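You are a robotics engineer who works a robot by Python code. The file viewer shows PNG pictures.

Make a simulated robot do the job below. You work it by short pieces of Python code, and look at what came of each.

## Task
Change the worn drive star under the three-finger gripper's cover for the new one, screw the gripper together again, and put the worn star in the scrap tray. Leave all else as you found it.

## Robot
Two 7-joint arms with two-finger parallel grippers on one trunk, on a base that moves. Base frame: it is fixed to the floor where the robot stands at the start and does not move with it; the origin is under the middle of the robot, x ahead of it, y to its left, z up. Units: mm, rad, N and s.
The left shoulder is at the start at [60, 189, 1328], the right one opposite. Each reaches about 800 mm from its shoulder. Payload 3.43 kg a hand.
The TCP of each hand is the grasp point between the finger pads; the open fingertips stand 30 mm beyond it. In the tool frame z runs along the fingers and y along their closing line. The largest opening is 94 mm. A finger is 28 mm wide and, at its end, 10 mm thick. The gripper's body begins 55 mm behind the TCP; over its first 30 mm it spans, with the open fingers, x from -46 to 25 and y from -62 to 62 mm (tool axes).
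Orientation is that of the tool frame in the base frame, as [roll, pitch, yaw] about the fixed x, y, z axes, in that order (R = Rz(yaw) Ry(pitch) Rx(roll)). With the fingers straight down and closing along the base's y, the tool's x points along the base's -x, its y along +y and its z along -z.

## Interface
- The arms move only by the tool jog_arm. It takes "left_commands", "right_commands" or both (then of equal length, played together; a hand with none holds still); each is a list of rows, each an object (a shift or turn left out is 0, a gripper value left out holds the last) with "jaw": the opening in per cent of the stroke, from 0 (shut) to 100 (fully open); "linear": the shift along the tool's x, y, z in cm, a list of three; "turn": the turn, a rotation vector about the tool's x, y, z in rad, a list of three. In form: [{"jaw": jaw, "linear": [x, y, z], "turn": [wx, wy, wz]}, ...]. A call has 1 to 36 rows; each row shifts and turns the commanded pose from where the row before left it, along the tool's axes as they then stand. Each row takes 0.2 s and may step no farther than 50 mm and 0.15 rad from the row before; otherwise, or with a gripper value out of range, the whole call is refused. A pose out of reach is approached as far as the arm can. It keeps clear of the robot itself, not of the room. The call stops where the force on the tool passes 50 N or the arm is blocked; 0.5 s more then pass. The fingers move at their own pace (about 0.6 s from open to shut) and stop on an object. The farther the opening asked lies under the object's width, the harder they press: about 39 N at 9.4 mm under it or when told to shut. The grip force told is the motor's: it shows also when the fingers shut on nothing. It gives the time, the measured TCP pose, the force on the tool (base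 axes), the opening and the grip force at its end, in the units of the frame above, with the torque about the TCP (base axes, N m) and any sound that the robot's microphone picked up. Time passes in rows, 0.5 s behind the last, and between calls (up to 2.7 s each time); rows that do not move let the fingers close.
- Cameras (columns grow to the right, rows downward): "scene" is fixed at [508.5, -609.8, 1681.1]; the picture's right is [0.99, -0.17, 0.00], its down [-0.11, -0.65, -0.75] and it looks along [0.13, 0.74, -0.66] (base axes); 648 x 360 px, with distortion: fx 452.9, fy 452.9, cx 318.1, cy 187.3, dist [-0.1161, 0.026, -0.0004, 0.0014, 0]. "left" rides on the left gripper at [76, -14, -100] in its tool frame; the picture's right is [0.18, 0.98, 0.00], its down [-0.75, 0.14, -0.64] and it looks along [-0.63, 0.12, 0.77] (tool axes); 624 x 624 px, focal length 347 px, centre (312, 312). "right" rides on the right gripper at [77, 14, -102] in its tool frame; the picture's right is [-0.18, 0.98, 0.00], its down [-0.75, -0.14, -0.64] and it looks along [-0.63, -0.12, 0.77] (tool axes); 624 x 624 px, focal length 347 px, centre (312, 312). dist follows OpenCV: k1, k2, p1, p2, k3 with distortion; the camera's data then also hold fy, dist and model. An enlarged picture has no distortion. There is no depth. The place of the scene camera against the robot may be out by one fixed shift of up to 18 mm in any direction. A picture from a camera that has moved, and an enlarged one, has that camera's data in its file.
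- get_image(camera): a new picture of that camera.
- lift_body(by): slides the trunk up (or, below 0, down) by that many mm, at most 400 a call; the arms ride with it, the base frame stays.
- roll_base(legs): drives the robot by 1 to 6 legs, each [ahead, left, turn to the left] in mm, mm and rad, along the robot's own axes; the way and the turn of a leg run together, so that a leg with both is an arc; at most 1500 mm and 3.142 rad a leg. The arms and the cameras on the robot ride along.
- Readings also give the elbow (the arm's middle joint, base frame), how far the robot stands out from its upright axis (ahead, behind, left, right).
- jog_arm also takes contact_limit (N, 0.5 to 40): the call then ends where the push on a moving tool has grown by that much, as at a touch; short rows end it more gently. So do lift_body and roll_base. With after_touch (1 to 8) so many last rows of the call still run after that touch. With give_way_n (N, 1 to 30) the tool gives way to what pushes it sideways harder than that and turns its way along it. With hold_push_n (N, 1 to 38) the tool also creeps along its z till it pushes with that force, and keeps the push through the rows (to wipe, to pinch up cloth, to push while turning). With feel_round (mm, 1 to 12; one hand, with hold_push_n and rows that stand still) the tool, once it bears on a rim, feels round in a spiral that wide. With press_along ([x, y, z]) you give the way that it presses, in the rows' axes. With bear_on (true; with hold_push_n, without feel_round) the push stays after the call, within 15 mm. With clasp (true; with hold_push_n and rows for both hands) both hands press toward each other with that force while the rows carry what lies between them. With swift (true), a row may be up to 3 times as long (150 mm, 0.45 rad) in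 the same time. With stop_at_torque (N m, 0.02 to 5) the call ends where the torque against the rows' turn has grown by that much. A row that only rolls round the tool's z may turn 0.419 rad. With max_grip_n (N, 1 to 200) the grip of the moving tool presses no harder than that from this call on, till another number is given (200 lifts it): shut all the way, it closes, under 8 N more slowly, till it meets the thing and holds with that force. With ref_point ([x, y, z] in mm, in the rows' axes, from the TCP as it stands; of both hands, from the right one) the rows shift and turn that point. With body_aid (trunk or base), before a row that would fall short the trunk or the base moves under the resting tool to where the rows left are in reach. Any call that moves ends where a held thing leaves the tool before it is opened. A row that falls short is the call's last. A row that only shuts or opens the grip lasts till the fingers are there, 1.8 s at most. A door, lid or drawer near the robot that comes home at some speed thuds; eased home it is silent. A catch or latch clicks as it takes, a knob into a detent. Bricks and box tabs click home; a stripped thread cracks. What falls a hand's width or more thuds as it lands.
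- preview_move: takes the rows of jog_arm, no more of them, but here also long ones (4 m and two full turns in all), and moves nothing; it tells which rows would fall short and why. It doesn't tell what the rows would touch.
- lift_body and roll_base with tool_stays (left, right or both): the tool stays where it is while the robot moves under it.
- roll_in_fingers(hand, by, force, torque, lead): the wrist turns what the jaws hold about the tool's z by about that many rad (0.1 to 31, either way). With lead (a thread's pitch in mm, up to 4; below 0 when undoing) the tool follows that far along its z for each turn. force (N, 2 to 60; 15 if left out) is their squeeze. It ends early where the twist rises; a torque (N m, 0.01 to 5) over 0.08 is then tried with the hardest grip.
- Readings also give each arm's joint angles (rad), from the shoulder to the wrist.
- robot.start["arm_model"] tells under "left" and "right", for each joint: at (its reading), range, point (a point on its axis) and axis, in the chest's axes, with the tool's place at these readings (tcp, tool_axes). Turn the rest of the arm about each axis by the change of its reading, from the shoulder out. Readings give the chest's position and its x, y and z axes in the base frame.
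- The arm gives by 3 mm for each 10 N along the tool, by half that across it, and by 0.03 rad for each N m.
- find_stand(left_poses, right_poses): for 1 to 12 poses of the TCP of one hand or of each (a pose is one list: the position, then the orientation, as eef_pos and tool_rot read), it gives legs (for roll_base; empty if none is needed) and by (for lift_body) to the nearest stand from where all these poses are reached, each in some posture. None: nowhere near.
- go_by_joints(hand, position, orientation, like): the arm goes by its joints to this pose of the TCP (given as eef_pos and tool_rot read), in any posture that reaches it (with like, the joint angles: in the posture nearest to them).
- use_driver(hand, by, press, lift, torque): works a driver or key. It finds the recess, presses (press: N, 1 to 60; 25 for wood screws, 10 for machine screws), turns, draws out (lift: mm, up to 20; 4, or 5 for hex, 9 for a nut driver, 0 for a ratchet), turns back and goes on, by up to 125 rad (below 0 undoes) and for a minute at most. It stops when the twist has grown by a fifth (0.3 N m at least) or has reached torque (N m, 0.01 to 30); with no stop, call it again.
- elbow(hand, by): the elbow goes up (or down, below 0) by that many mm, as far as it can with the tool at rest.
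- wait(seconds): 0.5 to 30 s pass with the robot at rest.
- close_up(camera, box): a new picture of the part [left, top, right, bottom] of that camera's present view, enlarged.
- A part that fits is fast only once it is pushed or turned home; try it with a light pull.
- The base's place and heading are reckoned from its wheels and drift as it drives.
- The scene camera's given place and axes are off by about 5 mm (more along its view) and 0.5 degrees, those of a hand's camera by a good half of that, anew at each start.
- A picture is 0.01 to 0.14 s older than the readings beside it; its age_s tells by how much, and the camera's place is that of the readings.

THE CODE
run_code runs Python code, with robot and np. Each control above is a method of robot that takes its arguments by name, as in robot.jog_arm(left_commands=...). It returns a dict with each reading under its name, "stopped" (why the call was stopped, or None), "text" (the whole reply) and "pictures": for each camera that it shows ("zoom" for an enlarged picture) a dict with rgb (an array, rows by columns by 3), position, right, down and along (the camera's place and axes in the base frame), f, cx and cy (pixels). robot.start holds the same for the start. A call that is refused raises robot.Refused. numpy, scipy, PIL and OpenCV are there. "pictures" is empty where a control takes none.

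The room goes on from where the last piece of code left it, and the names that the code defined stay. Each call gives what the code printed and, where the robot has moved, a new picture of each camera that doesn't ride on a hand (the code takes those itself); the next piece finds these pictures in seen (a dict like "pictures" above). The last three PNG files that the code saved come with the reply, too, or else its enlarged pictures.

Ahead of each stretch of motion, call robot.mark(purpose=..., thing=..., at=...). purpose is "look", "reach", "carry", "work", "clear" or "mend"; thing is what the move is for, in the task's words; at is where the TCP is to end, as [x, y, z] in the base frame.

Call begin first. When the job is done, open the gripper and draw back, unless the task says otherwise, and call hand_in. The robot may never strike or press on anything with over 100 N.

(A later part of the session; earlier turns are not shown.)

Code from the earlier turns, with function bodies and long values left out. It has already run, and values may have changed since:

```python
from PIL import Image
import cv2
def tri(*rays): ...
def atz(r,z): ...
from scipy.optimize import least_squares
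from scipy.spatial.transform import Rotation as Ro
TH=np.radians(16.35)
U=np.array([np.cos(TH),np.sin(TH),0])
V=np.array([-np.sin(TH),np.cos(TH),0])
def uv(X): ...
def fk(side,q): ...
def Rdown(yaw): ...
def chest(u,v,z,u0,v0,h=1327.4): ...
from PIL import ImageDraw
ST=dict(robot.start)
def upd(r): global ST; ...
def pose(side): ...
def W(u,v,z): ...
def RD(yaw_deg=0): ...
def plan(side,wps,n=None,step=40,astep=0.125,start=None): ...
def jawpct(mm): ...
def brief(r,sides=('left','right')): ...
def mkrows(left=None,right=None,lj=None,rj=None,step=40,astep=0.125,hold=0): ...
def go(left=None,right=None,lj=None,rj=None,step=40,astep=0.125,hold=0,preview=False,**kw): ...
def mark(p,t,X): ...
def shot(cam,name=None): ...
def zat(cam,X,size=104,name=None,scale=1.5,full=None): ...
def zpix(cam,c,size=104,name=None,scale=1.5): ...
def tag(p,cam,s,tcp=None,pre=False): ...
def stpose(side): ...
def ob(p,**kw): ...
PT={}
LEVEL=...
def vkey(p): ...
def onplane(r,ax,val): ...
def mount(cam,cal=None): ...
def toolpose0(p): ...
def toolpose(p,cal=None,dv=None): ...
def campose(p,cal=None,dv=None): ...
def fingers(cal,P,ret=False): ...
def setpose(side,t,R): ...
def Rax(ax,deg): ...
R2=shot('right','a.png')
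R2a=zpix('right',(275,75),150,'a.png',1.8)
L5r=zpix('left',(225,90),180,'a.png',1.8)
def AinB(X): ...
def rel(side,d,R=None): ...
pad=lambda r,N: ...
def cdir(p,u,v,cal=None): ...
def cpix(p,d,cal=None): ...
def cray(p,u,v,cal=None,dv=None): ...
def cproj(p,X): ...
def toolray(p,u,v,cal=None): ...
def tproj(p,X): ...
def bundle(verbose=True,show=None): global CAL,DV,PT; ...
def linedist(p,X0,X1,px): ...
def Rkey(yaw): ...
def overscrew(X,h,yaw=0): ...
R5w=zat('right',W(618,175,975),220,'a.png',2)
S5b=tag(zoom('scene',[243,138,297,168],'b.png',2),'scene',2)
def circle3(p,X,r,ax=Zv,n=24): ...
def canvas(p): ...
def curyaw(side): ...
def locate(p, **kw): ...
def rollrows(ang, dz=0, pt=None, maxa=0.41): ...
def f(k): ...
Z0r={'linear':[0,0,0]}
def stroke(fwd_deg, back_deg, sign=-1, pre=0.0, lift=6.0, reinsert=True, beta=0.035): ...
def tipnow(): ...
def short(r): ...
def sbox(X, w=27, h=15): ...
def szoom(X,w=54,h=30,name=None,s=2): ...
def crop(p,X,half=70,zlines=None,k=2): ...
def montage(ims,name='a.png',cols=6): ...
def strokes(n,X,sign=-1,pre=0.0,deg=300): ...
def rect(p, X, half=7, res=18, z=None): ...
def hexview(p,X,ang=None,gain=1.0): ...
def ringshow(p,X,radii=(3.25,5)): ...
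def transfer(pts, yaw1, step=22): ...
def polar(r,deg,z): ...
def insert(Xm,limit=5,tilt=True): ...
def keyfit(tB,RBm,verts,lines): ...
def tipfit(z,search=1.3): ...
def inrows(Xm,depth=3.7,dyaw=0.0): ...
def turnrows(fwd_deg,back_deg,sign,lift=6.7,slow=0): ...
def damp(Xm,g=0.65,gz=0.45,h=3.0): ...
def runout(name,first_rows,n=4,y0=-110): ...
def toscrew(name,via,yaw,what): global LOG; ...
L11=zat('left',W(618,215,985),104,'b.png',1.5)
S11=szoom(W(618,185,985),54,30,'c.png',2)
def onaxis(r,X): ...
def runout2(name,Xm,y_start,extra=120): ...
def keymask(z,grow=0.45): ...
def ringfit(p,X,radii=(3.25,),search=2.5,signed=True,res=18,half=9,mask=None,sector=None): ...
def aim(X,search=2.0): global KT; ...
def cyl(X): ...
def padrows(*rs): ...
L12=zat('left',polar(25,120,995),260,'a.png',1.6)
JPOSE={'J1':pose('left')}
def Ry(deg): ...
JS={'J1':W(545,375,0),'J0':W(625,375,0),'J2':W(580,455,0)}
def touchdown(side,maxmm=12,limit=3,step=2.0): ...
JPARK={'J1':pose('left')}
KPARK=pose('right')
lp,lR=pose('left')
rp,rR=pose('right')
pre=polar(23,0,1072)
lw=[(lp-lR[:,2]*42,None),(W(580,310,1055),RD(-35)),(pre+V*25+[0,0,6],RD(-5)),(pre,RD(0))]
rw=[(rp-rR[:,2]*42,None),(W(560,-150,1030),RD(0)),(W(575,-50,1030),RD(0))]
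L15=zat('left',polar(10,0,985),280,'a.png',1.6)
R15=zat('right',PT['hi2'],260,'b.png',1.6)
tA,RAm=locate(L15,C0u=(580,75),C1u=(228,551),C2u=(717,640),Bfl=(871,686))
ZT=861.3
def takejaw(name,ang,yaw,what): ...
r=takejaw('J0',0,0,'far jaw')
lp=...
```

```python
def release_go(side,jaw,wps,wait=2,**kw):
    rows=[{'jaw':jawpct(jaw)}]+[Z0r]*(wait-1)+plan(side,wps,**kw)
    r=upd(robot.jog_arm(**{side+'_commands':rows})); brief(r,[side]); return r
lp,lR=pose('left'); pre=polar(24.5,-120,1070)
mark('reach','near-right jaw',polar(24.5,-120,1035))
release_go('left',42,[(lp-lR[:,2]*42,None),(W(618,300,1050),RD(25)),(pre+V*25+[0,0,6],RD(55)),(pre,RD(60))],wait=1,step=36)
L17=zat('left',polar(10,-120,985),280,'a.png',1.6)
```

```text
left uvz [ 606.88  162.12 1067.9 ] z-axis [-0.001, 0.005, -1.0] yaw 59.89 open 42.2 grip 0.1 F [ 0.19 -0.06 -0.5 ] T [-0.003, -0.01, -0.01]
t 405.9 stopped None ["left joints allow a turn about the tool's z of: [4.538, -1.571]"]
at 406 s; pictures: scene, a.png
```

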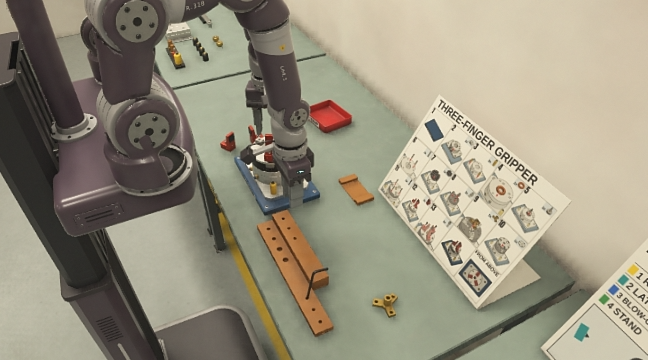

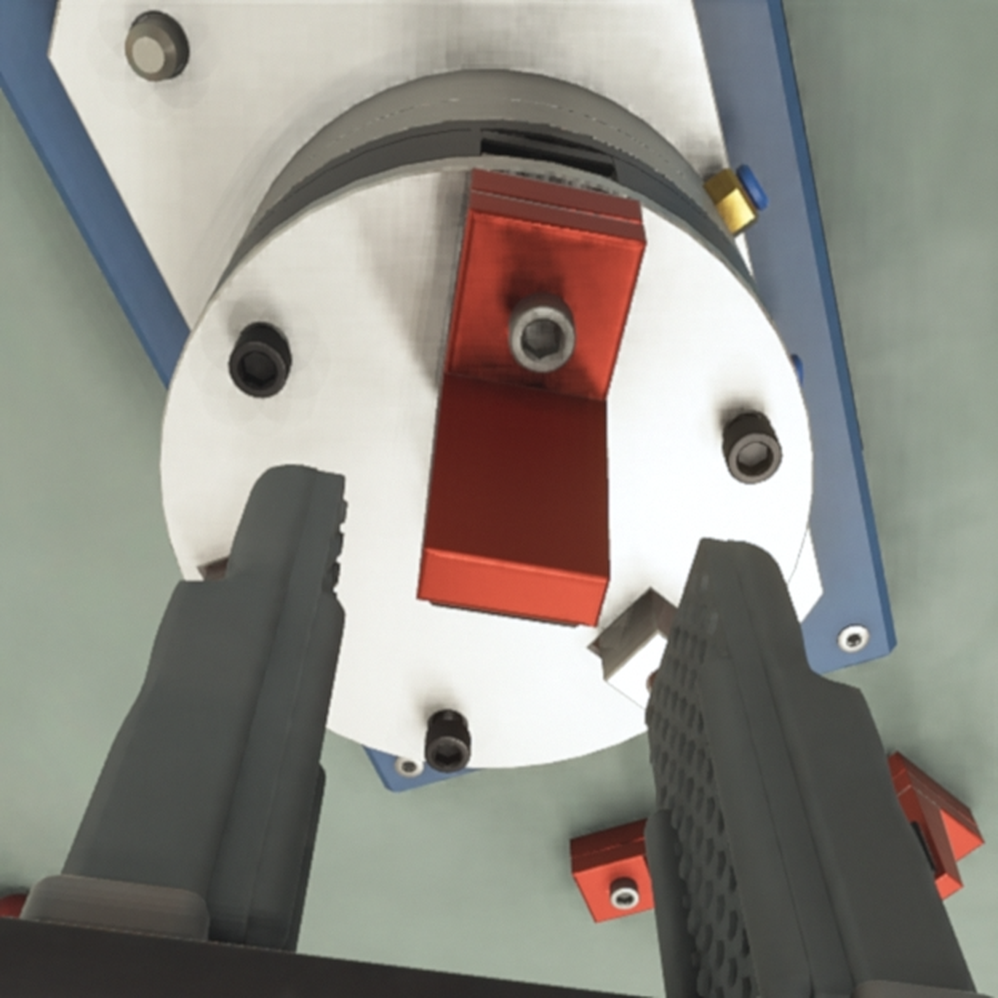

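```python
ob(L17,C1u=(260,368),C0u=(752,457),C2u=(448,749),Bnl=(853,638),Bfl=(408,767))
tA,RAm=locate(L17,C1u=(260,368),C0u=(752,457),C2u=(448,749),Bnl=(853,638)); setpose('left',tA,RAm)
r=takejaw('J2',-120,60,'near-right jaw')
if not r['stopped']:
    lp=pose('left')[0]; spot=JS['J2']+[0,0,924.5]
    lrows=plan('left',[(lp+[0,0,10]+V*30,None),(W(590,340,1045),RD(45)@Ry(-2)),(spot+[0,0,70]-V*8,RD(30)@Ry(-4.6)),(spot+[0,0,5],None)],step=32)
    rrows=[{'jaw':jawpct(24)}]+[Z0r]*4+plan('right',[(PT['C1u']+[0,0,52]-V*50,RD(0)),(PT['C1u']+[0,0,42],RD(0))],n=len(lrows)-5)
    lrows,rrows=padrows(lrows,rrows)
    r=upd(robot.jog_arm(left_commands=lrows,right_commands=rrows)); brief(r)
    touchdown('left',12); JPARK['J2']=pose('left')
L18=zat('left',JS['J2']+[0,0,ZT+30],260,'a.png',1.0); R18=zat('right',polar(10,-60,975),300,'b.png',1.8)
```

```text
locate dv [-0.43  0.5   1.39] res 2.26
left uvz [ 606.85  164.52 1034.2 ] z-axis [-0.002, 0.004, -1.0] yaw 59.89 open 37.5 grip 0.0 F [0.24 0.45 0.3 ] T [0.0, 0.0, 0.04]
t 408.0 stopped None ["left joints allow a turn about the tool's z of: [4.538, -1.571]"]
open 25.4 18.6
left uvz [ 605.52  165.64 1055.6 ] z-axis [0.003, 0.002, -1.0] yaw 59.83 open 25.3 grip 19.2 F [-0.16 -0.89 -0.7 ] T [-0.019, 0.006, 0.01]
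t 410.4 stopped None ["left joints allow a turn about the tool's z of: [4.538, -1.571]"]
left uvz [579.35 454.07 927.9 ] z-axis [0.07, 0.04, -0.997] yaw 30.32 open 25.3 grip 18.3 F [ 1.12 -0.43 -0.8 ] T [-0.026, 0.018, 0.04]
right uvz [ 640.65  140.12 1020.  ] z-axis [-0.003, -0.001, -1.0] yaw 0.13 open 23.8 grip 0.1 F [-0.29  0.08  0.1 ] T [0.018, -0.047, 0.02]
t 414.7 stopped None ["left joints allow a turn about the tool's z of: [5.76, -5.76]", "right joints allow a turn about the tool's z of: [2.269, -3.491]"]
touch [579.7  452.41 926.1 ] F [-0.66  0.61  0.6 ] stopped in row 3 (le
at 416 s; pictures: scene, a.png, b.png
```

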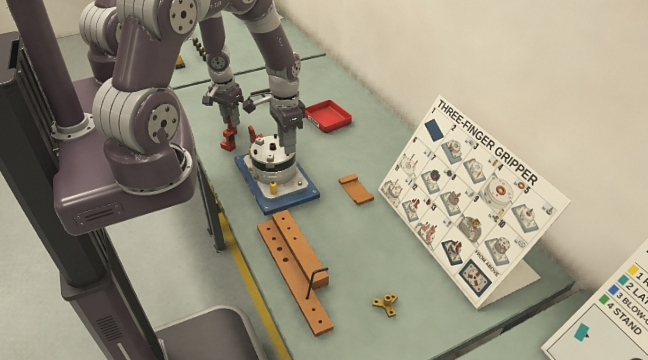

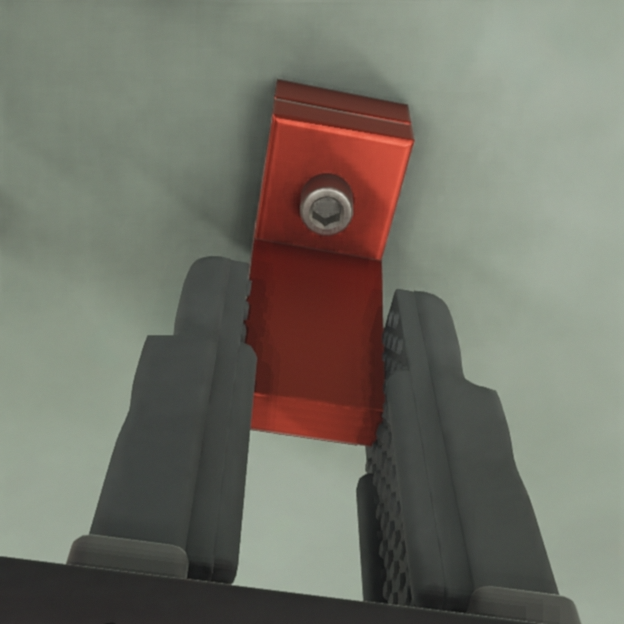

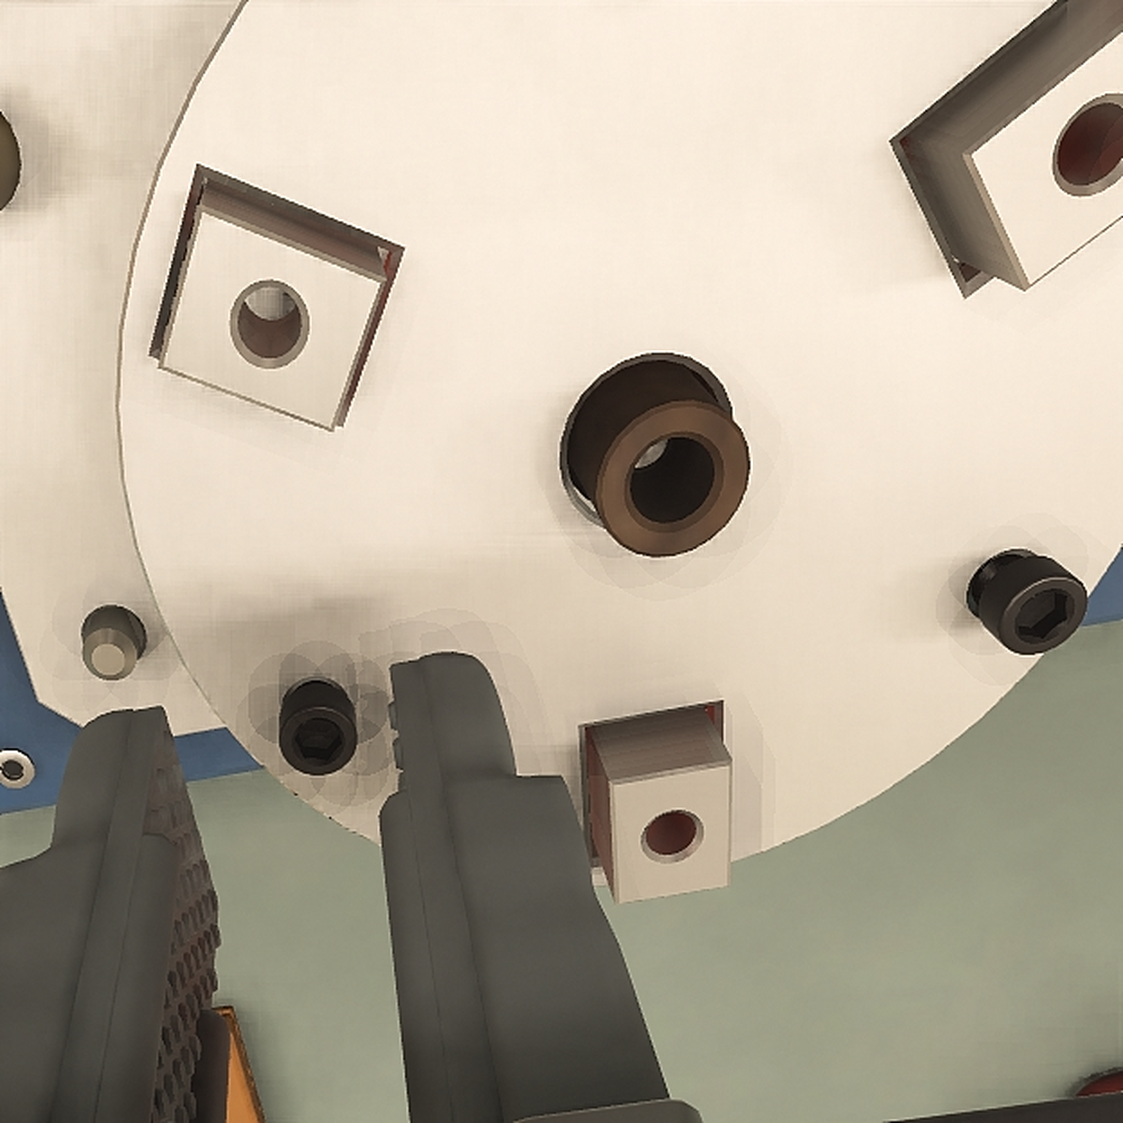

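```python
R18b=zat('right',polar(44,120,980),110,'a.png',1.5)
ob(R18,P2=(269,323),P0=(671,835),C1u=(317,741),C2u=(1046,611),hub=(673,479),Bfr=(13,769))
ob(L15,hub=(508,457))
ob(S11,C0u=(252,539))
LEVEL+= [['C0u','C1u','C2u']]
bundle(show=['C0','C1','C2','C0u','C1u','C2u','hub','hi1','hi2','hi3','e1'])
```

```text
cost 122.2 n 240 fl [ 0.05 -0.02  0.16]
left [ -0.4    0.25 -10.33] [0.71 3.72 1.09]
right [-0.53  2.71  0.94] [ 1.17 -2.45  3.4 ]
scene [-11.72  -4.39  12.25] [-6.18 -2.49  4.34]
big [('C0', 'scene', [-0.26, 0.25]), ('hub', 'left', [0.02, -0.39]), ('Bfr', 'left', [-0.4, -0.13]), ('Bfl', 'left', [-0.04, 0.38]), ('hi3', 'left', [0.43, 0.1]), ('s2', 'left', [-0.62, -0.2]), ('C1u', 'left', [-0.13, 0.36]), ('C2u', 'left', [0.07, 0.37]), ('Bfl', 'left', [0.34, -0.5])]
dv [('l', 0.9, 0.7), ('l', 0.14, 0.4), ('l', 1.57, 0.5), ('r', 0.19, 0.5), ('r', 0.4, 0.9), ('r', 0.33, 0.3), ('r', 0.8, 0.5), ('r', 1.54, 1.7), ('r', 0.52, 1.4), ('r', 0.41, 0.4), ('r', 0.49, 0.8), ('r', 0.84, 1.6), ('r', 0.78, 1.3), ('r', 0.5, 0.7)]
C0 [568.4 185.7 973.1]; C1 [641.76 143.47 973.32]; C2 [641.81 228.16 973.1 ]; C0u [568.79 185.88 976.85]; C1u [641.71 143.57 976.79]; C2u [641.49 228.23 976.85]; hub [617.2  185.76 981.11]; hi1 [567.64   5.83 891.39]; hi2 [567.73 -30.1  891.41]; hi3 [567.82 -66.01 891.4 ]; e1 [ 528.02 -218.94  874.17];
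at 416 s; pictures: a.png
```

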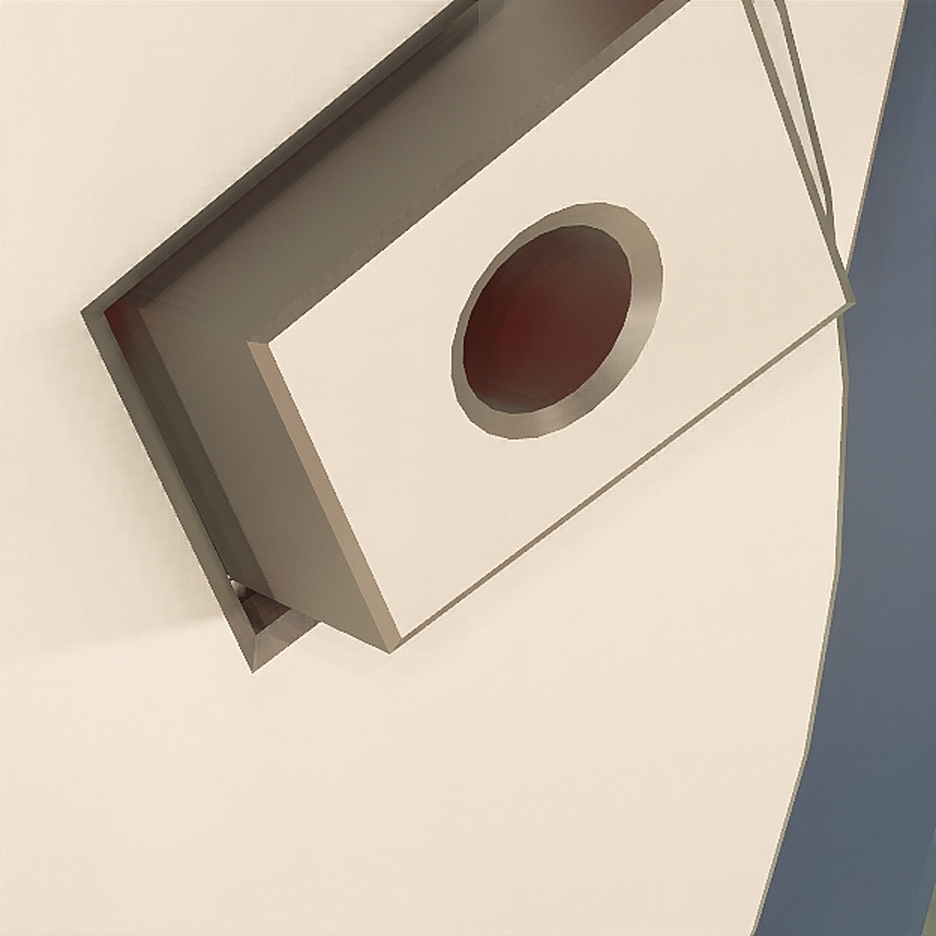

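```python
ob(R18b,P1=(558,320))
X,e=tri(cray(R18b,558,320),cray(L15,794,349)); print(cyl(X),e)
for k,px in (('P2',(269,323)),('P0',(671,835))): PT[k]=atz(cray(R18,*px),X[2]); print(k,cyl(PT[k]))
PT['P1']=X
SCR={}
def takescrew(name,side='right',other=None):
    g=PT[name+'u']+[0,0,22.6]
    mark('reach','cover screw',g)
    rows=plan(side,[(g,RD(0))],step=10)+[{'jaw':0}]+[Z0r]*3
    r=upd(robot.jog_arm(**{side+'_commands':rows},max_grip_n=18)); brief(r,[side]); SCR[name]=pose(side)
    mark('carry','cover screw',g+[0,0,45])
    r=upd(robot.jog_arm(**{side+'_commands':[{'linear':[0,0,-0.5]}]*9},**(other or {}),contact_limit=5)); brief(r,[side]); return r
setpose('right',*toolpose(R18))
takescrew('C1',other={'left_commands':[{'jaw':jawpct(42)}]+[Z0r]*8})
R19=zat('right',PT['C1']+[0,0,20],150,'a.png',1.4); S19=szoom(PT['C1']+[0,0,25],54,30,'b.png',1.6)
```

```text
(45.1, 119.7, 977.9) [0.2, 0.2]
P2 (44.8, -119.6, 977.9)
P0 (45.5, 0.1, 977.9)
right uvz [642.04 142.01 998.5 ] z-axis [-0.003, 0.002, -1.0] yaw -0.1 open 8.8 grip 26.2 F [-0.63 -0.02 -0.6 ] T [-0.026, 0.018, 0.01]
t 418.8 stopped None ['left_mean force: [0.1, -0.02, -0.17]', 'right_mean force: [-0.33, -0.23, 0.03]', "right joints allow a turn about the tool's z of: [2.269, -3.491]"]
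right uvz [ 640.44  142.58 1043.7 ] z-axis [-0.001, 0.002, -1.0] yaw -0.1 open 8.8 grip 25.7 F [-0.15  0.56  0.4 ] T [-0.038, 0.011, 0.0]
t 421.1 stopped None ["left joints allow a turn about the tool's z of: [5.76, -5.76]", "right joints allow a turn about the tool's z of: [2.269, -3.491]"]
at 421 s; pictures: scene, a.png, b.png
```

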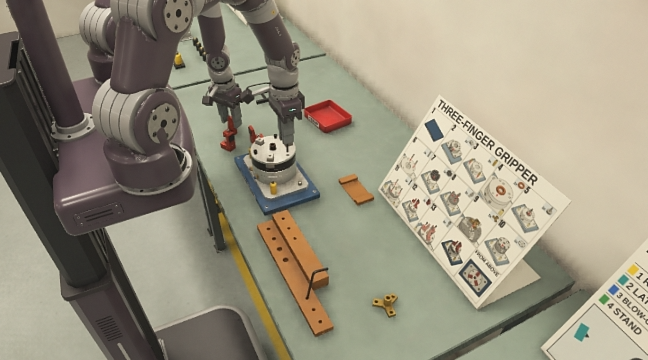

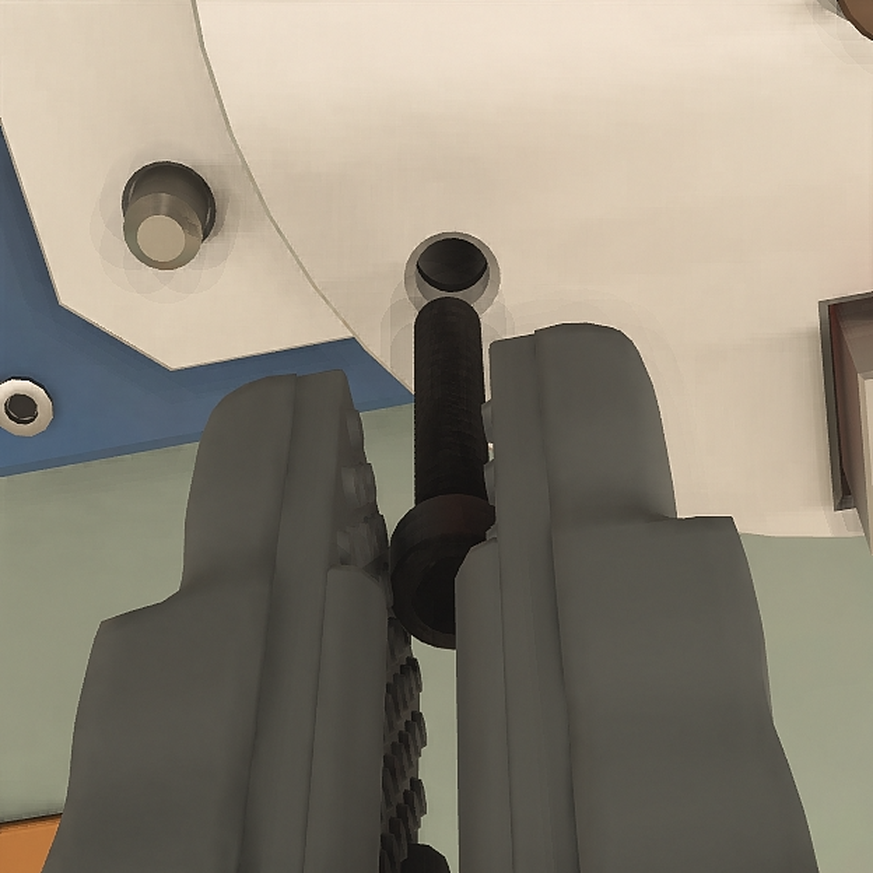

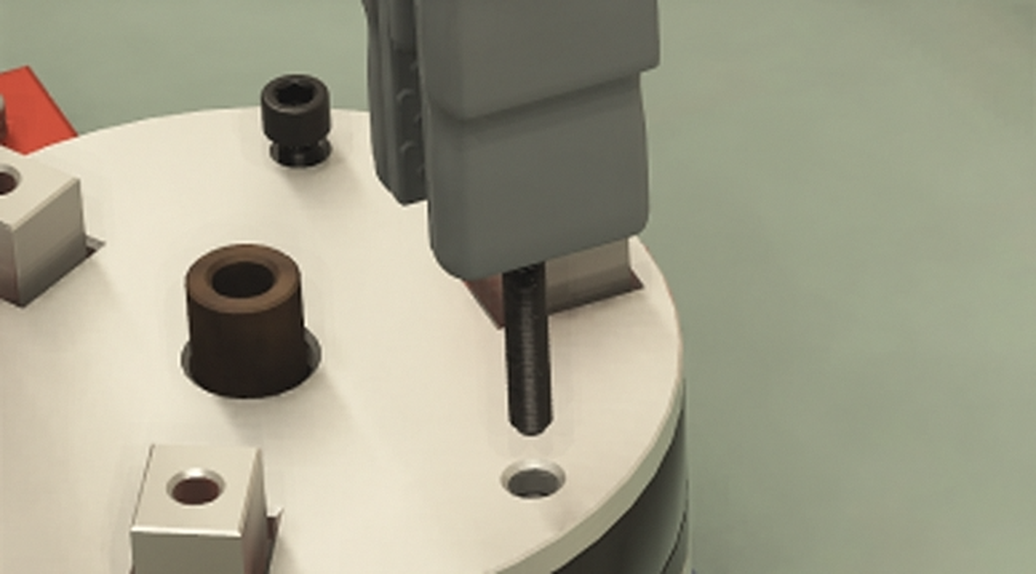

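```python
ob(S19,P2=(195,487),hub=(243,278),C2u=(295,95),H1=(533,480)); ob(R19,H1=(452,277),Bfr=(20,407))
ST_TIP=np.array([0,0,67.5])
def torack(hole,left=None):
    rp=pose('right')[0]; hv=PT[hole]+[0,0,6+67.5]; u_=uv(rp)
    rw=[(W(u_[0]*0.8+568*0.2,75,1038),RD(0)),(hv+[0,0,22]+V*14+U*3,None),(hv,None)]
    mark('carry','cover screw',PT[hole]+[0,0,40])
    go(right=rw,left=left,step=34)
    z=zat('right',PT[hole]+[0,0,10],110)
    m=np.zeros((624,624),np.uint8); q=dict(z); q['s']=1
    cv2.fillConvexPoly(m,cv2.convexHull(np.array([tproj(q,[3.9*np.cos(t),3.9*np.sin(t),h]) for t in np.linspace(0,6.28,16) for h in (68,20)],np.int32)),255)
    H,sc=ringfit(z,PT[hole],radii=(4.25,),signed=False,mask=m); t,R=toolpose(z); setpose('right',t,R)
    print('hole',uv(H-PT[hole]),round(sc,2),'tip off',uv(t+R@ST_TIP-H))
    im,d=canvas(z); d.line(circle3(z,H,4.25),fill='cyan'); d.line([tuple(tproj(z,[2.6*np.cos(a),2.6*np.sin(a),67.5])) for a in np.linspace(0,6.28,25)],fill='yellow'); im.crop((218,150,718,650)).save('a.png')
    return H,z
lp,lR=pose('left')
H,z=torack('hi3',left=[(lp-lR[:,2]*45,None),(W(595,430,1020),RD(-10)),(W(620,385,1060),RD(-90))])
```

```text
left uvz [ 619.68  386.91 1059.8 ] z-axis [-0.007, -0.0, -1.0] yaw -89.89 open 42.1 grip 0.0 F [-1.21 -0.58  0.1 ] T [0.003, 0.01, 0.01]
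right uvz [569.8  -64.09 964.7 ] z-axis [0.005, -0.002, -1.0] yaw -0.1 open 8.8 grip 25.8 F [-0.04  0.22  0.4 ] T [-0.001, 0.032, -0.02]
t 428.4 stopped None ["left joints allow a turn about the tool's z of: [1.047, -4.887]", "right joints allow a turn about the tool's z of: [5.76, -5.934]"]
hole [-0.4   0.51  0.  ] 0.43 tip off [1.96 1.38 6.43]
at 428 s; pictures: scene, a.png
```

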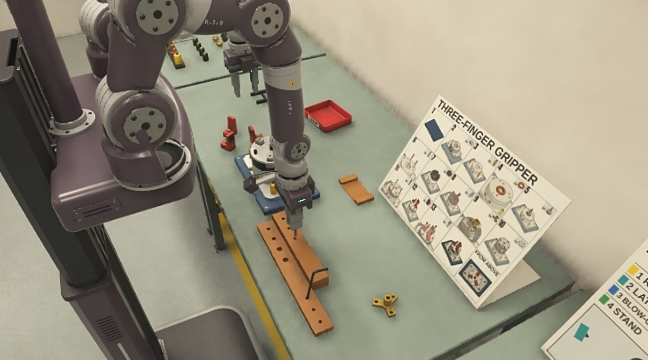

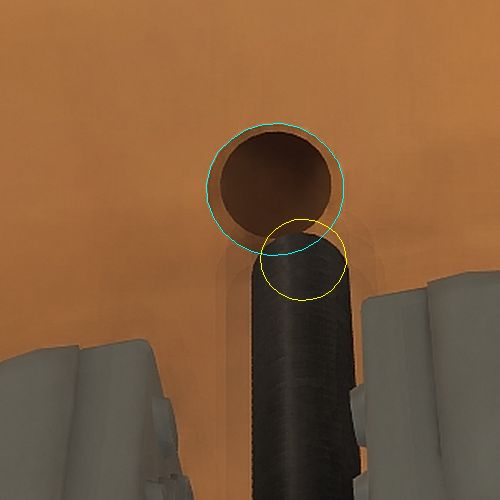

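```python
RACK={}
def dropin(H,tip,depth=30,side='right',limit=3.5,fast=20):
    p,R=pose(side); w=(H+[0,0,2.5]-R@np.array(tip),R)
    rows=plan(side,[w],n=1)+[Z0r]+[{'linear':[0,0,0.25]}]*2+[{'linear':[0,0,0.45]}]*int(np.ceil(depth/4.5))
    r=upd(robot.jog_arm(**{side+'_commands':rows},contact_limit=limit)); p,R=pose(side)
    print('in: tip',uv(p+R@np.array(tip)-H),'F',uv(np.array(r[side+'_contact_force'])),(r['stopped'] or 'NO CONTACT')[:18]); return (H-p-R@np.array(tip))[2]
dep=dropin(H,[-0.7,-0.1,67],32)
def nextscrew(name):
    rp=pose('right')[0]; hv=PT[name+'u']+[0,0,40]
    mark('reach','cover screw',PT[name+'u']+[0,0,22.6])
    release_go('right',22,[(rp+[0,0,30],None),(W(uv(hv)[0]*.6+568*.4,80,1020),RD(0)),(hv+[0,0,6]-V*20,None),(hv,None)],wait=1,step=36)
    z=zat('right',PT[name+'u'],110); Xm,sc=ringfit(z,PT[name+'u'],radii=(3.25,),search=2.5); t,R=toolpose(z)
    setpose('right',t-(Xm-PT[name+'u']),R); print('head',uv(Xm-PT[name+'u']),round(sc,2)); ringshow(z,Xm).save('b.png')
if dep>20:
    RACK['hi3']=pose('right'); nextscrew('C2')
S20=szoom(PT['hi3'],54,30,'a.png',1.2)
```

```text
in: tip [ -0.23  -1.28 -27.39] F [ 0.48 -0.14 -0.1 ] stopped in row 11 
right uvz [ 641.97  228.11 1018.5 ] z-axis [0.002, -0.001, -1.0] yaw -0.1 open 21.9 grip 0.0 F [-0.63 -0.02  1.  ] T [-0.016, 0.015, -0.01]
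t 434.9 stopped None ["right joints allow a turn about the tool's z of: [2.094, -3.665]"]
head [0.44 0.72 0.  ] 0.38
at 435 s; pictures: scene, b.png, a.png
```

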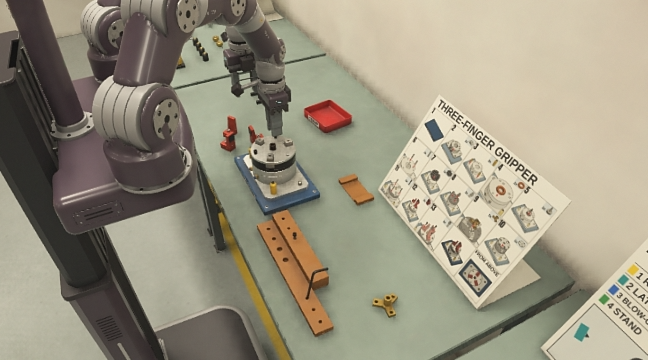

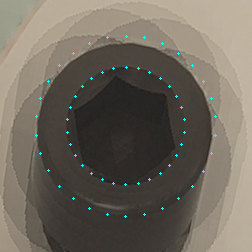

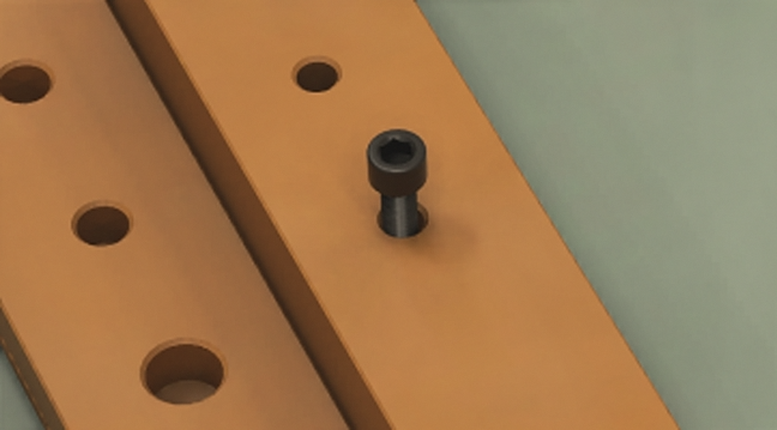

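```python
def torack(hole,first=None):
    rp=pose('right')[0]; hv=PT[hole]+[0,0,6+67]; u_=uv(rp)
    rw=(first or [])+[(W(u_[0]*0.6+568*0.4,85,1045),RD(0)),(hv+[0,0,22]+V*14+U*3,None),(hv,None)]
    mark('carry','cover screw',PT[hole]+[0,0,40])
    go(right=rw,step=34)
    z=zat('right',PT[hole]+[0,0,10],110)
    m=np.zeros((624,624),np.uint8); q=dict(z); q['s']=1
    cv2.fillConvexPoly(m,cv2.convexHull(np.array([tproj(q,[3.9*np.cos(t),3.9*np.sin(t),h]) for t in np.linspace(0,6.28,16) for h in (68,20)],np.int32)),255)
    H,sc=ringfit(z,PT[hole],radii=(4.25,),signed=False,mask=m); t,R=toolpose(z); setpose('right',t,R)
    print('hole',uv(H-PT[hole]),round(sc,2),'tip off',uv(t+R@[0,0,67]-H))
    im,d=canvas(z); d.line(circle3(z,H,4.25),fill='cyan'); d.line([tuple(tproj(z,[2.6*np.cos(a),2.6*np.sin(a),67])) for a in np.linspace(0,6.28,25)],fill='yellow'); im.crop((218,150,718,650)).save('a.png')
    return H,z
r=takescrew('C2')
if not r['stopped'] and r['right_opening']>7:
    rp=pose('right')[0]; H,z=torack('hi2',[(rp+[0,0,17]-V*8,None),(W(628,170,1064),None)])
```

```text
right uvz [641.52 227.61 999.7 ] z-axis [-0.002, -0.004, -1.0] yaw 0.41 open 9.1 grip 17.4 F [ 1.41 -0.52 -0.3 ] T [-0.026, -0.055, -0.01]
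t 437.7 stopped None ['left_mean force: [-0.16, 0.24, -0.04]', 'right_mean force: [1.24, -0.03, -0.16]', "right joints allow a turn about the tool's z of: [2.094, -3.665]"]
right uvz [ 643.19  228.69 1044.1 ] z-axis [-0.002, -0.002, -1.0] yaw 0.41 open 9.1 grip 17.0 F [-0.07  0.12 -0.3 ] T [-0.01, 0.003, 0.04]
t 439.9 stopped None ["right joints allow a turn about the tool's z of: [2.094, -3.665]"]
right uvz [565.09 -28.63 964.2 ] z-axis [-0.001, 0.003, -1.0] yaw -0.1 open 9.1 grip 17.6 F [-0.11  0.34  0.  ] T [-0.022, -0.004, 0.0]
t 443.5 stopped None ["right joints allow a turn about the tool's z of: [5.585, -3.142]"]
hole [ 0.44 -0.47  0.  ] 0.43 tip off [-3.51  2.36  5.46]
at 444 s; pictures: scene, a.png
```

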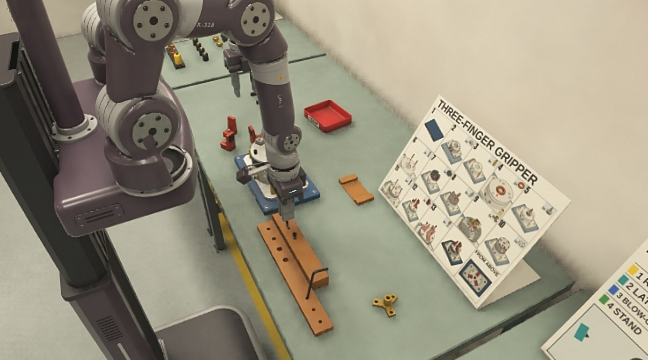

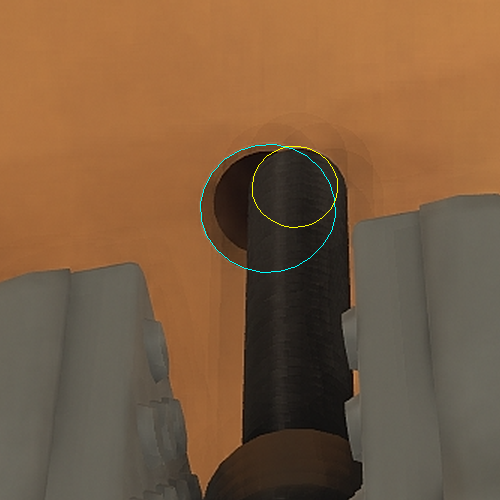

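```python
dep=dropin(H,[0.1,0.0,67],32)
if dep>20:
    RACK['hi2']=pose('right'); nextscrew('C0')
    r=takescrew('C0')
    if not r['stopped'] and r['right_opening']>7:
        rp=pose('right')[0]; H,z=torack('hi1',[(rp+[0,0,12]-V*15-U*3,None)])
```

```text
in: tip [  1.88  -0.64 -26.61] F [ 0.28  0.23 -0.3 ] stopped in row 11 
right uvz [ 569.12  185.8  1015.1 ] z-axis [-0.004, -0.002, -1.0] yaw -0.22 open 21.6 grip 0.0 F [-0.06 -0.19 -1.1 ] T [-0.007, 0.012, 0.0]
t 449.2 stopped None ["right joints allow a turn about the tool's z of: [2.094, -3.665]"]
head [0.65 0.02 0.  ] 0.35
right uvz [569.37 184.17 999.8 ] z-axis [-0.001, -0.003, -1.0] yaw 0.13 open 8.9 grip 17.6 F [ 2.05  0.23 -0.3 ] T [-0.001, -0.073, 0.02]
t 452.7 stopped None ['left_mean force: [0.09, -0.19, -0.24]', 'right_mean force: [0.93, -0.32, 0.14]', "right joints allow a turn about the tool's z of: [2.094, -3.84]"]
right uvz [ 569.85  184.76 1044.7 ] z-axis [-0.001, -0.003, -1.0] yaw 0.13 open 8.9 grip 17.9 F [ 0.76 -0.95  0.3 ] T [0.022, 0.004, -0.03]
t 454.9 stopped None ["right joints allow a turn about the tool's z of: [2.094, -3.665]"]
right uvz [566.94   5.74 963.7 ] z-axis [-0.003, -0.001, -1.0] yaw 0.13 open 8.9 grip 17.9 F [-0.2   0.37  0.7 ] T [-0.029, 0.008, 0.0]
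t 457.1 stopped None ["right joints allow a turn about the tool's z of: [5.411, -6.109]"]
hole [0.3  0.51 0.  ] 0.48 tip off [-1.7   0.14  5.65]
at 457 s; pictures: scene, b.png, a.png
```

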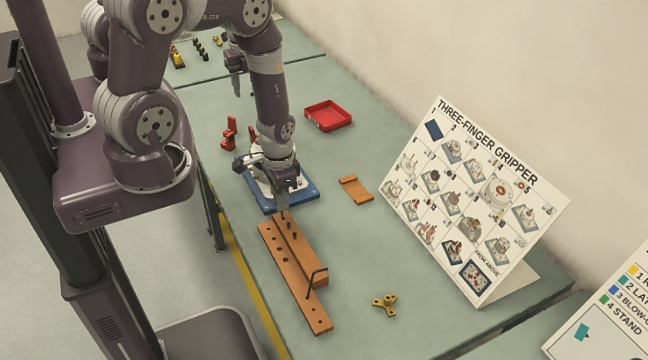

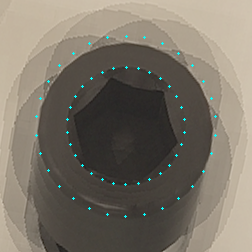

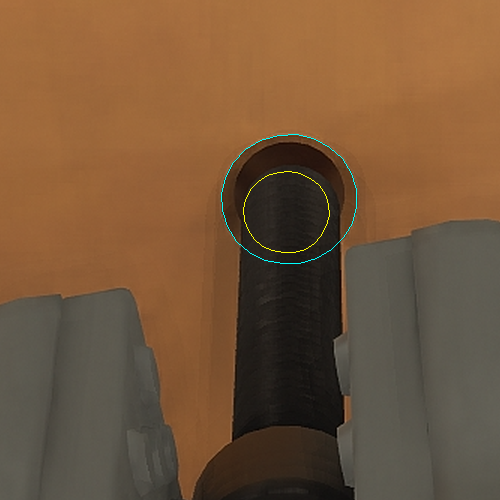

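```python
dep=dropin(H,[0.4,0.2,67],32); RACK['hi1']=pose('right')
L20=shot('left','b.png'); S21=szoom(W(617,185,965),54,30,'a.png',2)
```

```text
in: tip [  0.56  -0.15 -26.69] F [-0.34 -0.11 -0.2 ] stopped in row 11
at 460 s; pictures: scene, b.png, a.png
```

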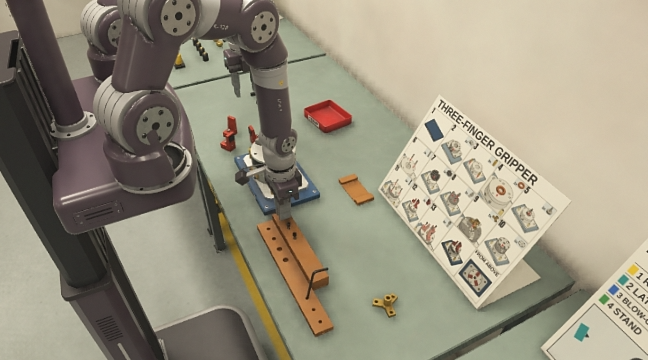

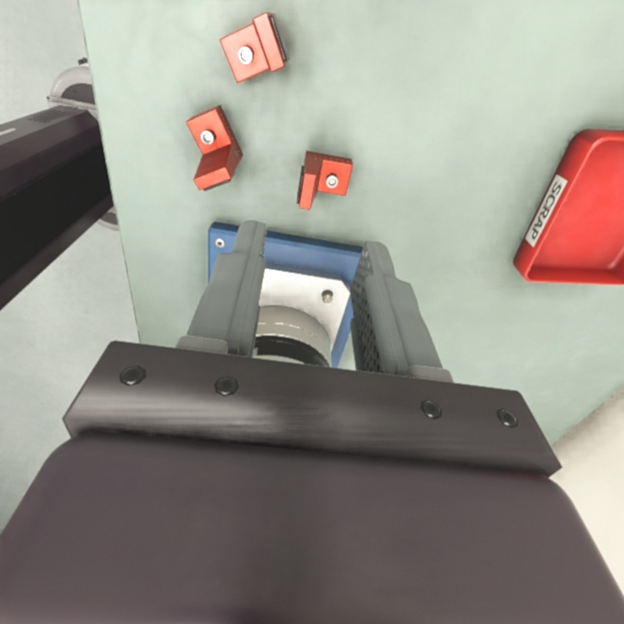

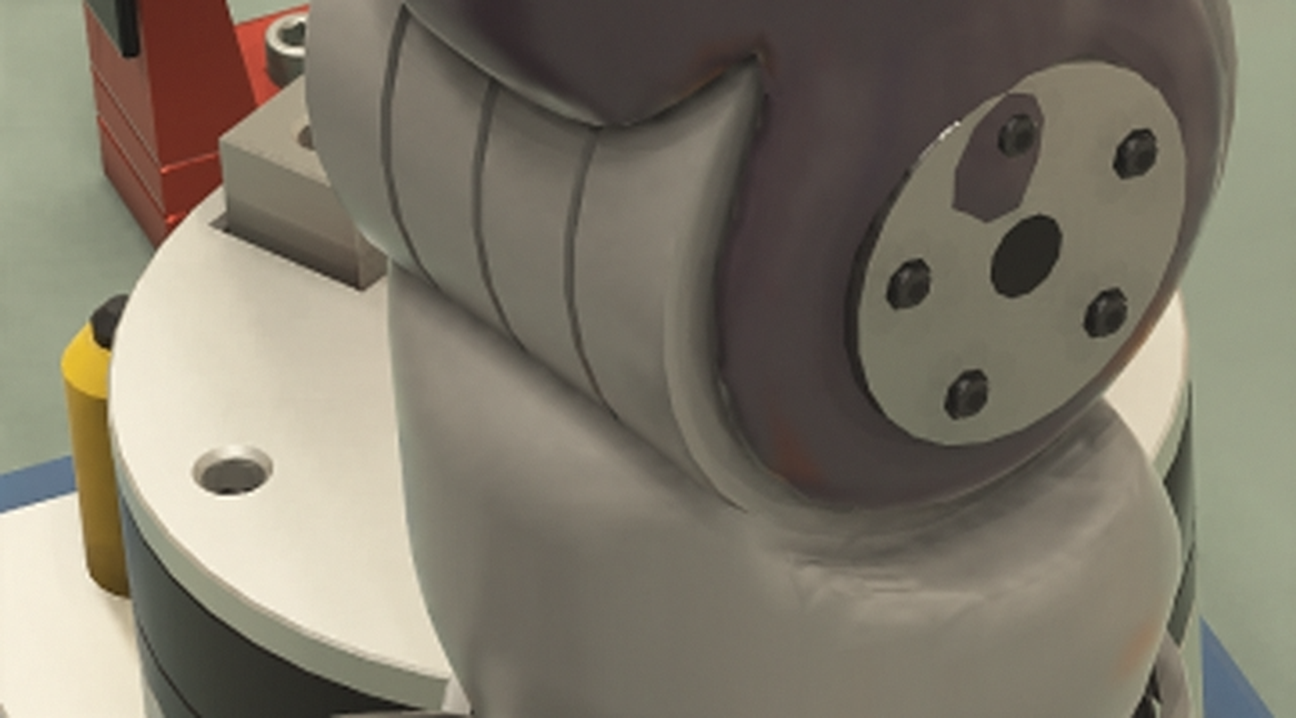

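```python
L20j=zpix('left',(270,115),220,None,1.8)
bundle(show=['C0','C1','C2','hub','P1','P2','H1'])
GC=np.mean([PT[k] for k in('C0','C1','C2')],0); print(uv(GC))
def circfit(obs,z0):
    def f(x):
        out=[]
        for p,px in obs:
            X=atz(cray(p,*px),x[3]); out.append(np.hypot(*(uv(X)[:2]-x[:2]))-x[2])
        return out+[(x[0]-uv(GC)[0])*2,(x[1]-uv(GC)[1])*2]
    s=least_squares(f,[617.4,185.8,59,z0]); print(s.x,np.abs(s.fun).max()); return s.x
top=[(R18,p) for p in[(245,0),(156,160),(118,400),(158,622),(380,848),(800,835),(1040,655)]]+[(R5w,p) for p in[(18,470),(120,150),(600,1094),(1084,580),(960,170)]]+[(R2a,p) for p in[(330,660),(375,380),(470,215),(680,122),(1063,720),(400,1025)]]+[(L11,p) for p in[(330,190),(560,208),(800,320)]]
circfit(top,967)
for nm,p,px in [('L11 bottom',L11,(400,145)),('L11 upper',L11,(400,181)),('R2a bottom',R2a,(296,720)),('R2a upper',R2a,(325,720)),('S bottom',S5b,(660,632)),('S upper',S5b,(660,596)),('guide low',L11,(480,25))]:
    o,d=cray(p,*px); c=GC[:2]
    a=d[:2]@d[:2]; b=2*d[:2]@(o[:2]-c); cc=(o[:2]-c)@(o[:2]-c)-59**2; t=(-b-np.sqrt(b*b-4*a*cc))/(2*a); print(nm,round((o+t*d)[2],2))
```

```text
cost 125.4 n 249 fl [0.05 0.06 0.15]
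left [ -0.4    0.28 -10.33] [0.75 3.72 1.14]
right [-0.54  2.77  0.75] [ 1.18 -2.4   3.37]
scene [-11.13  -4.16  12.64] [-6.55 -1.83  4.41]
big [('C0', 'scene', [-0.33, 0.3]), ('hub', 'left', [0.04, -0.44]), ('Bfr', 'left', [-0.4, -0.14]), ('Bfl', 'left', [-0.06, 0.39]), ('hi3', 'left', [0.43, 0.12]), ('s2', 'left', [-0.6, -0.22]), ('C1u', 'left', [-0.16, 0.36]), ('C2u', 'left', [0.09, 0.41]), ('Bfl', 'left', [0.34, -0.5]), ('C2u', 'right', [-0.39, 0.2])]
dv [('l', 0.13, 0.4), ('l', 1.56, 0.5), ('r', 0.18, 0.5), ('r', 0.34, 0.8), ('r', 0.31, 0.3), ('r', 0.79, 0.5), ('r', 1.26, 1.5), ('r', 0.51, 0.6), ('r', 0.57, 1.4), ('r', 0.41, 0.4), ('r', 0.51, 1.0), ('r', 0.86, 1.5), ('r', 0.81, 1.2), ('r', 0.49, 0.6)]
C0 [568.36 185.71 973.07]; C1 [641.75 143.46 973.29]; C2 [641.8  228.18 973.08]; hub [617.16 185.78 980.96]; P1 [594.95 224.92 978.3 ]; P2 [594.76 146.84 979.38]; H1 [641.87 143.45 967.02]; 
[617.3  185.78 973.15]
[617.35 185.23  59.55 967.85] 2.6907435765810064
L11 bottom 961.83
L11 upper 966.75
R2a bottom 960.52
R2a upper 966.12
S bottom 961.04
S upper 966.02
guide low 944.29
at 460 s; pictures: 384_zoom.png
```

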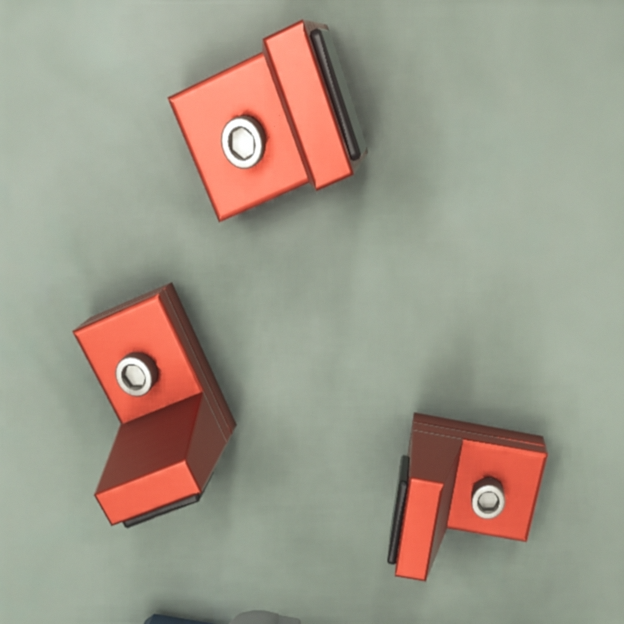

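```python
RC=59.2; GC[2]=967.1
def coverposes(c,D,tilt=0,zt=-4.9):
    # D: distance of the fingers' inner edges from the cover's middle; zt: fingertips against the cover's top
    out=[]
    for sgn,yaw in((1,-90),(-1,90)):
        R=RD(yaw)@Ry(-tilt); corner=np.array(c)+V*sgn*D+[0,0,zt]
        out.append((corner-R@np.array([-14.2,0,30]),R))
    return out
rp=pose('right')[0]
for D,tilt in((39.5,0),(45,0),(50,0),(39.5,8),(45,8),(39.5,15)):
    (pl,Rl),(pr,Rr)=coverposes(GC,D,tilt)
    print(D,tilt,uv(Rl[:,2]),end=' ')
    go(left=[(pl+[0,0,30]+V*20,Rl),(pl,Rl)],right=[(rp+[0,0,60],None),(pr+[0,0,30]-V*20,Rr),(pr,Rr)],preview=True)
```

```text
39.5 0 [ 0.  0. -1.] 17 rows: every row is in reach
45 0 [ 0.  0. -1.] 17 rows: every row is in reach
50 0 [ 0.  0. -1.] 17 rows: every row is in reach
39.5 8 [-0.   -0.14 -0.99] 17 rows: every row is in reach
45 8 [-0.   -0.14 -0.99] 17 rows: every row is in reach
39.5 15 [-0.   -0.26 -0.97] 18 rows: every row is in reach
at 460 s; pictures: scene
```

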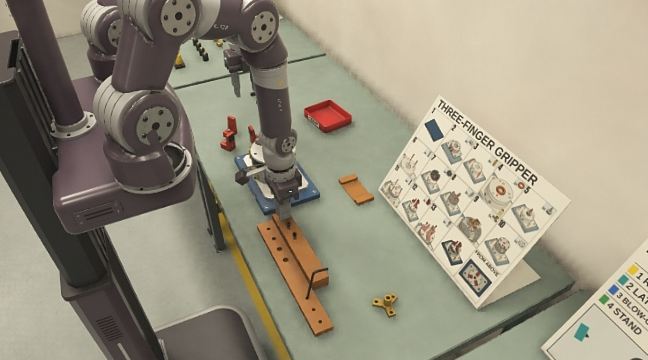

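```python
for D in (37,35,32,28):
    (pl,Rl),(pr,Rr)=coverposes(GC,D,0); print(D,end=' ')
    go(left=[(pl+[0,0,30]+V*20,Rl),(pl,Rl)],right=[(rp+[0,0,60],None),(pr+[0,0,30]-V*20,Rr),(pr,Rr)],preview=True)
CP=W(768,195,ZT+6)
(pl,Rl),(pr,Rr)=coverposes(GC,39.5,0); (ql,_),(qr,_)=coverposes(CP,39.5,0)
go(left=[(pl+[0,0,30]+V*20,Rl),(pl,Rl),(pl+[0,0,30],Rl),(ql+[0,0,130],Rl),(ql,Rl)],right=[(rp+[0,0,60],None),(pr+[0,0,30]-V*20,Rr),(pr,Rr),(pr+[0,0,30],Rr),(qr+[0,0,130],Rr),(qr,Rr)],preview=True)
```

```text
37 17 rows: every row is in reach
35 17 rows: every row is in reach
32 17 rows: every row is in reach
28 17 rows: every row is in reach
28 rows: every row is in reach
at 460 s; pictures: scene
```

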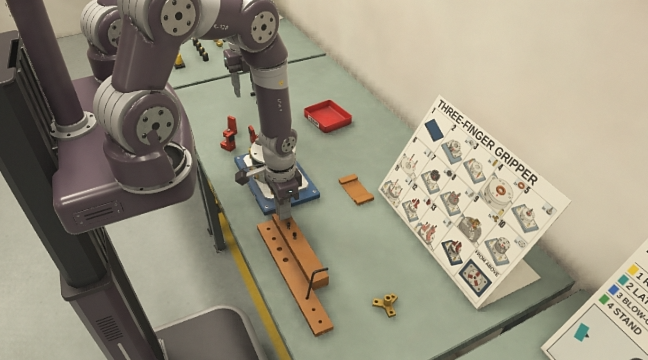

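```python
S22=szoom(W(560,6,1110),216,120,None,2); im,d=canvas(S22)
p,R=pose('right'); a=ST['right_joint angles'][0]; ax=Ro.from_euler('z',TH-a).as_matrix()
wc=p+[0,0,205]
for off,rad,c in((-45,40,'red'),(-55,40,'yellow'),(45,40,'blue')): d.line(circle3(S22,wc+ax[:,1]*off,rad,ax[:,1]),fill=c)
for h in (85,120,150): d.line(circle3(S22,p+[0,0,h],45),fill='cyan')
im.save('a.png')
im=Image.fromarray(R2['rgb']).resize((1248,1248),Image.LANCZOS); d=ImageDraw.Draw(im); q=tag(dict(R2),'right',2,R2a['tcp']); tA,RAm=toolpose(L5r)
for zz in(-55,-85,-115,-135):
    d.line([tuple(cproj(q,tA+RAm@np.array([x,y,zz]))) for x,y in((-46,-20),(-46,20))],fill='yellow')
im.crop((700,0,1248,560)).save('b.png')
```

```text
at 460 s; pictures: a.png, b.png
```

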